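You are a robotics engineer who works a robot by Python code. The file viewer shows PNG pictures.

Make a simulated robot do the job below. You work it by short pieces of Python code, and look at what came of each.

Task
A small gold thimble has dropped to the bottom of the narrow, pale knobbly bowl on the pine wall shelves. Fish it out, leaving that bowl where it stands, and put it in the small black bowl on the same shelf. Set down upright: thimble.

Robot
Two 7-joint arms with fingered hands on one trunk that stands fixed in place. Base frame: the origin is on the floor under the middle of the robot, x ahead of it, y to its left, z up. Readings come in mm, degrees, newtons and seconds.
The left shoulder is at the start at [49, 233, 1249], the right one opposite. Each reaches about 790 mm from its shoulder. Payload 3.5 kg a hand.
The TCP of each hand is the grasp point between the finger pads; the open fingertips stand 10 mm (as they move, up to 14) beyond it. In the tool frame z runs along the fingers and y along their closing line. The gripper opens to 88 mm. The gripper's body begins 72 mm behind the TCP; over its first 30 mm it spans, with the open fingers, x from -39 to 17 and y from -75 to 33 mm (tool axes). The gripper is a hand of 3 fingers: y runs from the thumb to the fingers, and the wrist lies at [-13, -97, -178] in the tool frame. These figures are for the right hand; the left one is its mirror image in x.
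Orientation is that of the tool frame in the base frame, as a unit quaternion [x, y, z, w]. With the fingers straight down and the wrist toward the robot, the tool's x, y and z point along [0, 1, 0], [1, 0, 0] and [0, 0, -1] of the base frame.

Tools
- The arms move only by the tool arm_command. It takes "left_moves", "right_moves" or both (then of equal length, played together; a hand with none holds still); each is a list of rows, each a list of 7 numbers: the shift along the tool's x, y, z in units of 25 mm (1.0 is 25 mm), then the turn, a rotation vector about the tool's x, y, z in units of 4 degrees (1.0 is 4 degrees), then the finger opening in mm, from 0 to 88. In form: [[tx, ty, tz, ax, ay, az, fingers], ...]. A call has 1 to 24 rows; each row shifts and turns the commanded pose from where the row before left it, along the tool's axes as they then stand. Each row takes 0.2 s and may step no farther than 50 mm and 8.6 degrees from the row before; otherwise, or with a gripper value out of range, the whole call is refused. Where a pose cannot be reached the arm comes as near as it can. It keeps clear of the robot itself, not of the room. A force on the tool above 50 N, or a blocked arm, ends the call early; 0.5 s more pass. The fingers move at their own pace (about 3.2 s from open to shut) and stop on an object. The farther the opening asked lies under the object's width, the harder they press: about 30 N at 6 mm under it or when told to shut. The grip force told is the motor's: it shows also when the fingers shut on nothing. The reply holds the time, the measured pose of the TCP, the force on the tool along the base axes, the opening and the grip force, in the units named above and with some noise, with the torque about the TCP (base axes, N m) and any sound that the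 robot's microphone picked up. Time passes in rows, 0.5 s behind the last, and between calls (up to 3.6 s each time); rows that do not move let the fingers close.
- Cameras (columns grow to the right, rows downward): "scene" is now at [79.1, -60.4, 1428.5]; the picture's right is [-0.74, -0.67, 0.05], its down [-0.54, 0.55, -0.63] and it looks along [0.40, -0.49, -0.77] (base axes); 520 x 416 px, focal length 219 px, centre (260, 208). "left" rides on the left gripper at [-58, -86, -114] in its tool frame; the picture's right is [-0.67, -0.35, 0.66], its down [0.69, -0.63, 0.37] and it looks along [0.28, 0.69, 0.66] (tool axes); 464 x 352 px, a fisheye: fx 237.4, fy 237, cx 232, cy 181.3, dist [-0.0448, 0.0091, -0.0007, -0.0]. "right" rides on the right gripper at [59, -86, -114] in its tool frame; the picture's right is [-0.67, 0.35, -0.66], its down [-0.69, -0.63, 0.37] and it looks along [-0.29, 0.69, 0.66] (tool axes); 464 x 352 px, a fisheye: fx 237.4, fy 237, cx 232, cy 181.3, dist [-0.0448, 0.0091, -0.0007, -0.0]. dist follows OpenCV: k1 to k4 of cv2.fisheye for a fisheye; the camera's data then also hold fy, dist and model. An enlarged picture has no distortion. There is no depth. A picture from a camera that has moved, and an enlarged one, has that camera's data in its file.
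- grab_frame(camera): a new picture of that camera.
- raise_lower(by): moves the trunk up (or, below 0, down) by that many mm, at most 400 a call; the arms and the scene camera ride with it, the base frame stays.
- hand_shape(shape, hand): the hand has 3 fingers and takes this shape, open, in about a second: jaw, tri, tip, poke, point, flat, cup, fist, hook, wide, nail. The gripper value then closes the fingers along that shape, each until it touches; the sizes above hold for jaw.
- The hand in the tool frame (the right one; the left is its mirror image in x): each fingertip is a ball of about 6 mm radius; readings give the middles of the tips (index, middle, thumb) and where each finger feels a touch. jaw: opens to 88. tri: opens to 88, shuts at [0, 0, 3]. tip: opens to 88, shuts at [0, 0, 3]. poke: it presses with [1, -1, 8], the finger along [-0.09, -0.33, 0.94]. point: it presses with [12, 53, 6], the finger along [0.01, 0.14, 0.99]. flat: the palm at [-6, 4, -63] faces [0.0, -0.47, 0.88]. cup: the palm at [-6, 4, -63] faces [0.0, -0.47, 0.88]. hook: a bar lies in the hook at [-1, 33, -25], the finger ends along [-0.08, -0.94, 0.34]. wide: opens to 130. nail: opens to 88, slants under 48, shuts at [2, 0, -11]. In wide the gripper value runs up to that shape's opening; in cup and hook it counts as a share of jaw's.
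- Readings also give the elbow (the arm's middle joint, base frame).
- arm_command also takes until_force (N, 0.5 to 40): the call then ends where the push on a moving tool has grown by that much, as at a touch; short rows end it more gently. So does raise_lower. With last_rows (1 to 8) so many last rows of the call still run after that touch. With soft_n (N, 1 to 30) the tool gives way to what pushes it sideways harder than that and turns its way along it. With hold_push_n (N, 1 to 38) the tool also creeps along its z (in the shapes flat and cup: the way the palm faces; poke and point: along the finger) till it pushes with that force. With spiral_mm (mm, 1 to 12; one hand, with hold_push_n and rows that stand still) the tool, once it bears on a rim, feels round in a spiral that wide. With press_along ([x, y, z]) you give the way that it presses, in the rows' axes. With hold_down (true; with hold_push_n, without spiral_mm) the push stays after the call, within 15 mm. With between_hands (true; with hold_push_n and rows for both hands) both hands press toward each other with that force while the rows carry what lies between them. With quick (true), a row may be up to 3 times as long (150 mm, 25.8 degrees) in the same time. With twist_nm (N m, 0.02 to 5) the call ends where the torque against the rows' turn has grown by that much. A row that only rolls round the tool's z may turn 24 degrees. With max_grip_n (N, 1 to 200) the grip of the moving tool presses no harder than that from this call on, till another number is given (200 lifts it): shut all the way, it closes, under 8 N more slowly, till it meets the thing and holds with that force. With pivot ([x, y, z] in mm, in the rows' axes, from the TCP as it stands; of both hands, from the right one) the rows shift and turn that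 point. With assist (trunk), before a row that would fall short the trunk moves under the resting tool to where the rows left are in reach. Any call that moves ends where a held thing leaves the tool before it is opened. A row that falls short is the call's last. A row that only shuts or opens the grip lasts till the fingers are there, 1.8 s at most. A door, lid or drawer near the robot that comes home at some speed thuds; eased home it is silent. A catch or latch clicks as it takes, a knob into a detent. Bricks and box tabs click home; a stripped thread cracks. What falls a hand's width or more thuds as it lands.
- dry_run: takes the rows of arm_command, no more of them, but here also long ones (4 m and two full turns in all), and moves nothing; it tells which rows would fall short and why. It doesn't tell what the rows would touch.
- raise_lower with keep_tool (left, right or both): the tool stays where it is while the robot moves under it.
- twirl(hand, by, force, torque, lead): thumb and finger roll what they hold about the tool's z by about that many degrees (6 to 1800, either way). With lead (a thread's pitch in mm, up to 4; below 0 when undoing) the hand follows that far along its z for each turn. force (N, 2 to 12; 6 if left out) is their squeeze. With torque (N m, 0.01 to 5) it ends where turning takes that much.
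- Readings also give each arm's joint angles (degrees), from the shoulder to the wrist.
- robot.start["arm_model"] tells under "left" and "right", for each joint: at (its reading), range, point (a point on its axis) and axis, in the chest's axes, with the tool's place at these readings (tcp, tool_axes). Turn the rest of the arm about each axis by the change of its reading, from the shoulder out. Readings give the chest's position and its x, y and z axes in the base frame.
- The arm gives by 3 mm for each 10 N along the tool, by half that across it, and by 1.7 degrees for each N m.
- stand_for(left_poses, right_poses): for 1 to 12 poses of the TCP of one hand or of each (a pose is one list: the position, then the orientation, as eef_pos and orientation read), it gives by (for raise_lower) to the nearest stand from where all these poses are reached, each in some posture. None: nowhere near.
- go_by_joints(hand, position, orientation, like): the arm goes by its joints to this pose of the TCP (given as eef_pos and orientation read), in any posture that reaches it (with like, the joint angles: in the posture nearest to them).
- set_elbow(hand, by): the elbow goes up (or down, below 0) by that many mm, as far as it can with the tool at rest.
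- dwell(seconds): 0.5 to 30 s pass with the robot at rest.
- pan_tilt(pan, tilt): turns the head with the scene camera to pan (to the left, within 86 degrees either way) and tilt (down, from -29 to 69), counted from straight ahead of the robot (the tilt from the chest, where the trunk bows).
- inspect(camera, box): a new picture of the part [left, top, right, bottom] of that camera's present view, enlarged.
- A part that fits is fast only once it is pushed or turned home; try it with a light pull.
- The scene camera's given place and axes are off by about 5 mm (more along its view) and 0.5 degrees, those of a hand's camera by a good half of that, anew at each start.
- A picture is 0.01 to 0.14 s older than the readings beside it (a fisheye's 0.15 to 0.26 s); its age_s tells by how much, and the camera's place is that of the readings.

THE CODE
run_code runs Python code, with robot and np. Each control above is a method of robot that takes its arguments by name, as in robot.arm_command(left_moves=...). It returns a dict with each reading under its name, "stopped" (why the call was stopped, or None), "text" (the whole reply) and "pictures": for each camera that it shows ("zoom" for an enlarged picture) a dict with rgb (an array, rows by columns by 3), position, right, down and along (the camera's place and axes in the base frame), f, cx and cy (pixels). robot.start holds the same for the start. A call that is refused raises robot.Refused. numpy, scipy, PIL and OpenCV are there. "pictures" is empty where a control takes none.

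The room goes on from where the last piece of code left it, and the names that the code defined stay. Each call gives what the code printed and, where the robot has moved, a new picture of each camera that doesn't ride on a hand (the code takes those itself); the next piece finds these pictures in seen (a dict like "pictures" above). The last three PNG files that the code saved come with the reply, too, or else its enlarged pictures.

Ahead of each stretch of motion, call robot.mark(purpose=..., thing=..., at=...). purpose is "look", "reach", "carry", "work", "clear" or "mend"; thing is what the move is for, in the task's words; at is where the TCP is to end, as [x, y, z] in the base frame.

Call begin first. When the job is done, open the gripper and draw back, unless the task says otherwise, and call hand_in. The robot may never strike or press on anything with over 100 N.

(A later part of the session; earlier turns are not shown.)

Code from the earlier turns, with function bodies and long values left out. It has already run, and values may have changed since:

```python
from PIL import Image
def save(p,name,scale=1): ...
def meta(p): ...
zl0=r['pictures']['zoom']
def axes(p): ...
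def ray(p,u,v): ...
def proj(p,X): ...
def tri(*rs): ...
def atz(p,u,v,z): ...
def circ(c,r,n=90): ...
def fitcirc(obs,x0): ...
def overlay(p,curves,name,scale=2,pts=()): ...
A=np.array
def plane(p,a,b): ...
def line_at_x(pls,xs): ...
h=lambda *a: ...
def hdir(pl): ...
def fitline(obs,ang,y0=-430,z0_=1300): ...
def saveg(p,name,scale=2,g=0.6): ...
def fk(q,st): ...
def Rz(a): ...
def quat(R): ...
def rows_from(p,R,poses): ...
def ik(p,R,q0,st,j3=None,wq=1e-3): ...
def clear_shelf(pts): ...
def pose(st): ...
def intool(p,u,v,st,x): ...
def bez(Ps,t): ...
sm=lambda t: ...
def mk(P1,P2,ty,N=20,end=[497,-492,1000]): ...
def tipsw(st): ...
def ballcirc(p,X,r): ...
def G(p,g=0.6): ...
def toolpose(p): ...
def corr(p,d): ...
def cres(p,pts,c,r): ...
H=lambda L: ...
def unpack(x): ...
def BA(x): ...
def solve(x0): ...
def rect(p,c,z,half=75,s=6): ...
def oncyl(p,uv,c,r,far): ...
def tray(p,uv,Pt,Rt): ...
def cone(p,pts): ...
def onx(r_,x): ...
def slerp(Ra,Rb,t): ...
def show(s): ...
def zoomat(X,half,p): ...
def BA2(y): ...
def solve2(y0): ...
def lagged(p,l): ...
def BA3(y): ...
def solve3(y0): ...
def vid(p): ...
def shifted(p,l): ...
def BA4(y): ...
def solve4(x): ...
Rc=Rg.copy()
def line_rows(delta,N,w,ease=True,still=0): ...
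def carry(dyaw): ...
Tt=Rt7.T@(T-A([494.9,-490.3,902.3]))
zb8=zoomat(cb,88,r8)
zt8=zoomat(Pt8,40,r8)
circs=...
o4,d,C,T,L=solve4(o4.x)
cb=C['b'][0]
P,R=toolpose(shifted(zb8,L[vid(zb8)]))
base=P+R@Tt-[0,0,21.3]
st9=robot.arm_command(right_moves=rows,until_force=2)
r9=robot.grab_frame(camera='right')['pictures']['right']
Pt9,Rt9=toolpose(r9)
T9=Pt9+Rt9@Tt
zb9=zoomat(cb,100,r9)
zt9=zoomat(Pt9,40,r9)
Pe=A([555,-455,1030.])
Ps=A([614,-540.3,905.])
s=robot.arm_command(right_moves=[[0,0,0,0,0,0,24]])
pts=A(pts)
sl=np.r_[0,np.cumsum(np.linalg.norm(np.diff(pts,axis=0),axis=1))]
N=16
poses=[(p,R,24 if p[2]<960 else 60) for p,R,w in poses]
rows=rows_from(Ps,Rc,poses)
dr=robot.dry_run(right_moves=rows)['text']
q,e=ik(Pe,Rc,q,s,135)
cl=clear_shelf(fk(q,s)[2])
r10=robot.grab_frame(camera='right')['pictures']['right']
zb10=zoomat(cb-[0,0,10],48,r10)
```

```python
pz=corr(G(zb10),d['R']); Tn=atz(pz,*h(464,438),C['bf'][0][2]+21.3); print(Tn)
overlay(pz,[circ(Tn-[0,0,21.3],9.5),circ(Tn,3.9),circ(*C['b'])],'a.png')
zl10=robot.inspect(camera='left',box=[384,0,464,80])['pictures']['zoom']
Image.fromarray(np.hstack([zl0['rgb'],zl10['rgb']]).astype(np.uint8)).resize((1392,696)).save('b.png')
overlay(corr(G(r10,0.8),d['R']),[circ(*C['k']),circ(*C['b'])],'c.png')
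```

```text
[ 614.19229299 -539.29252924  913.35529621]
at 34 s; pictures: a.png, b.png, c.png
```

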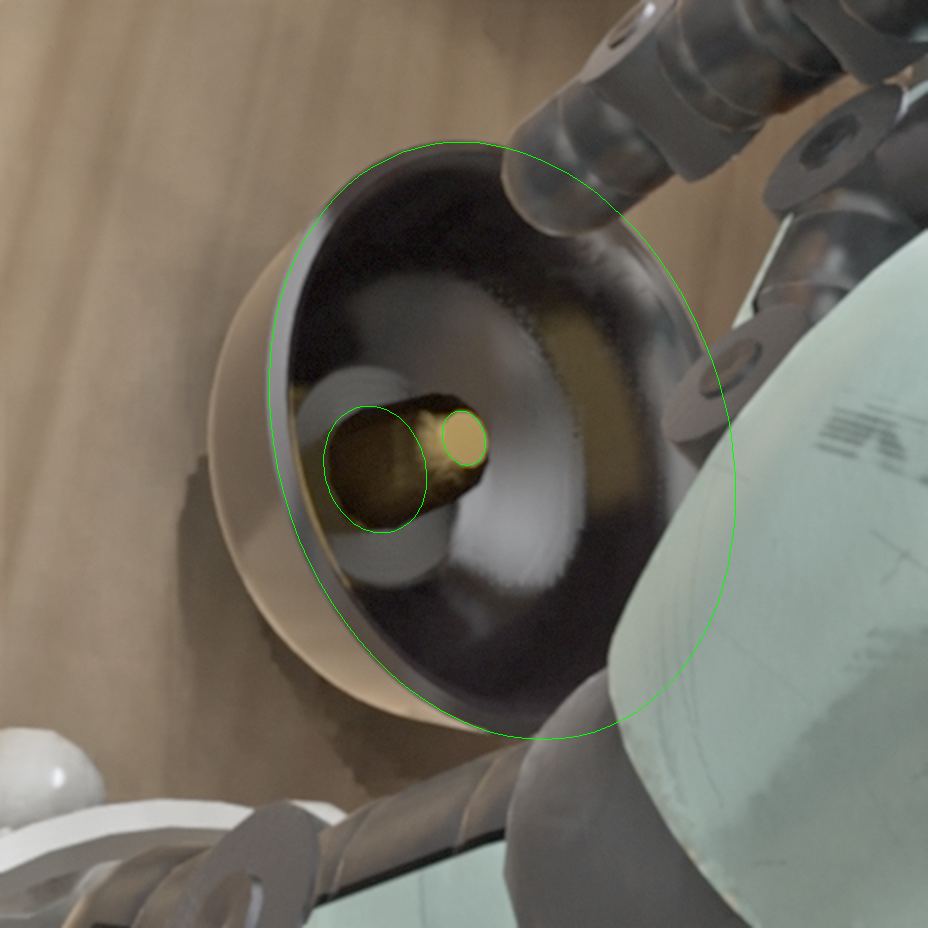

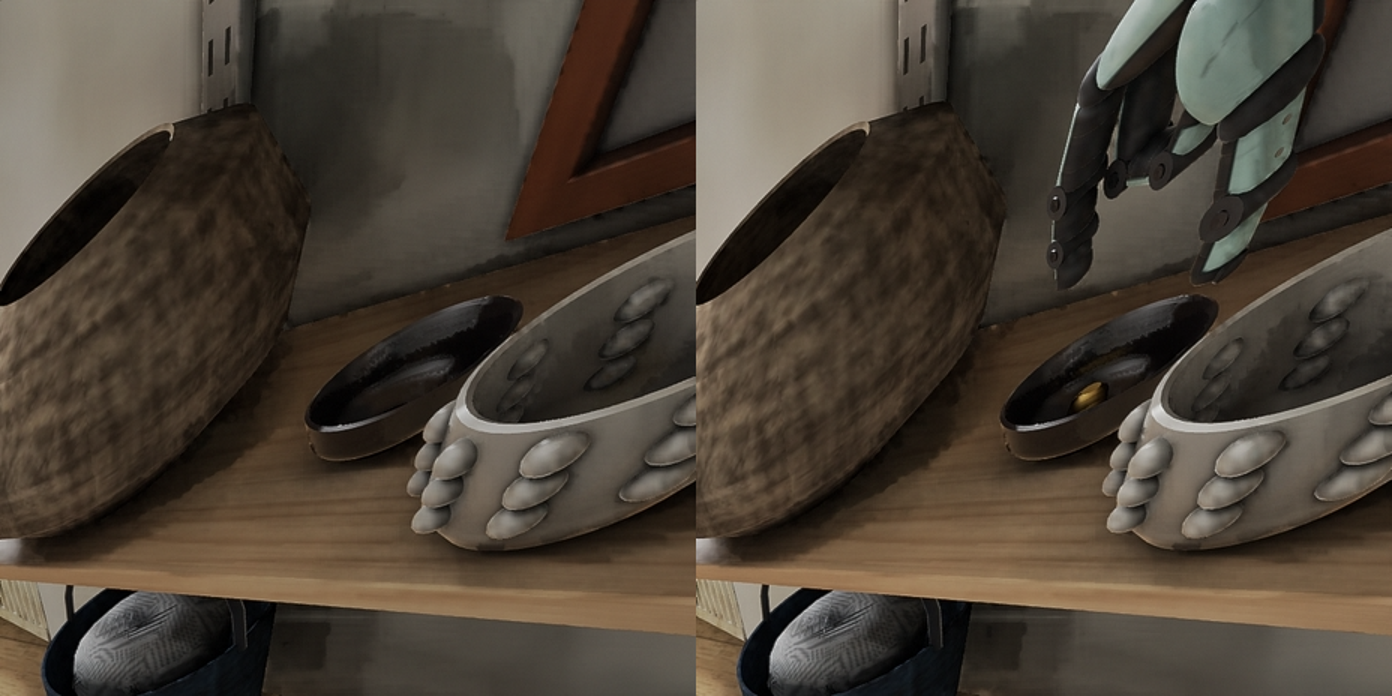

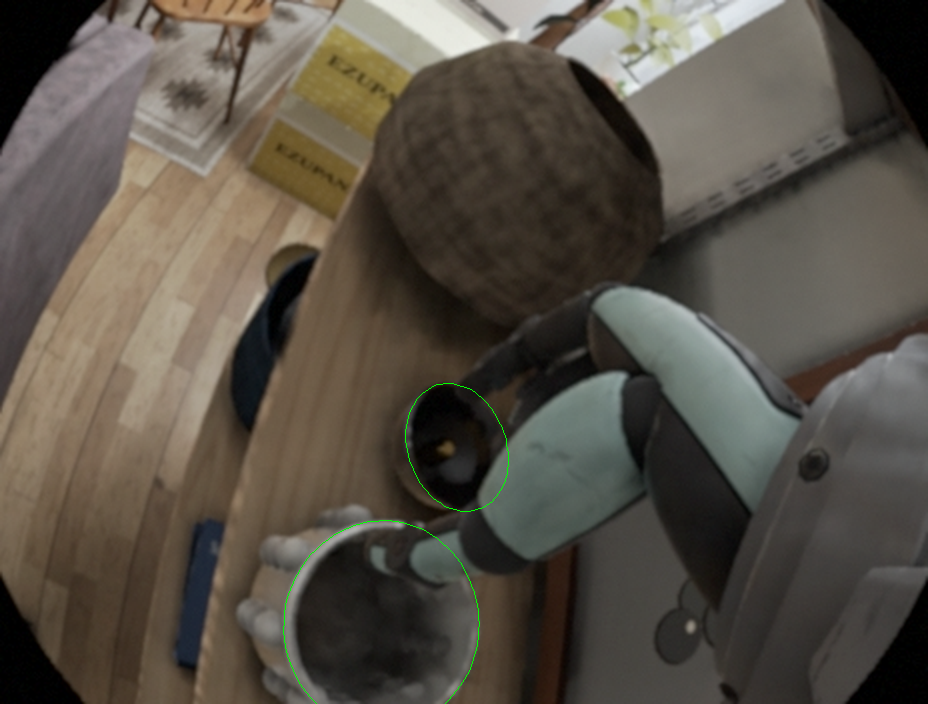

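Request:
hand_in()

```text
Handed in.
```

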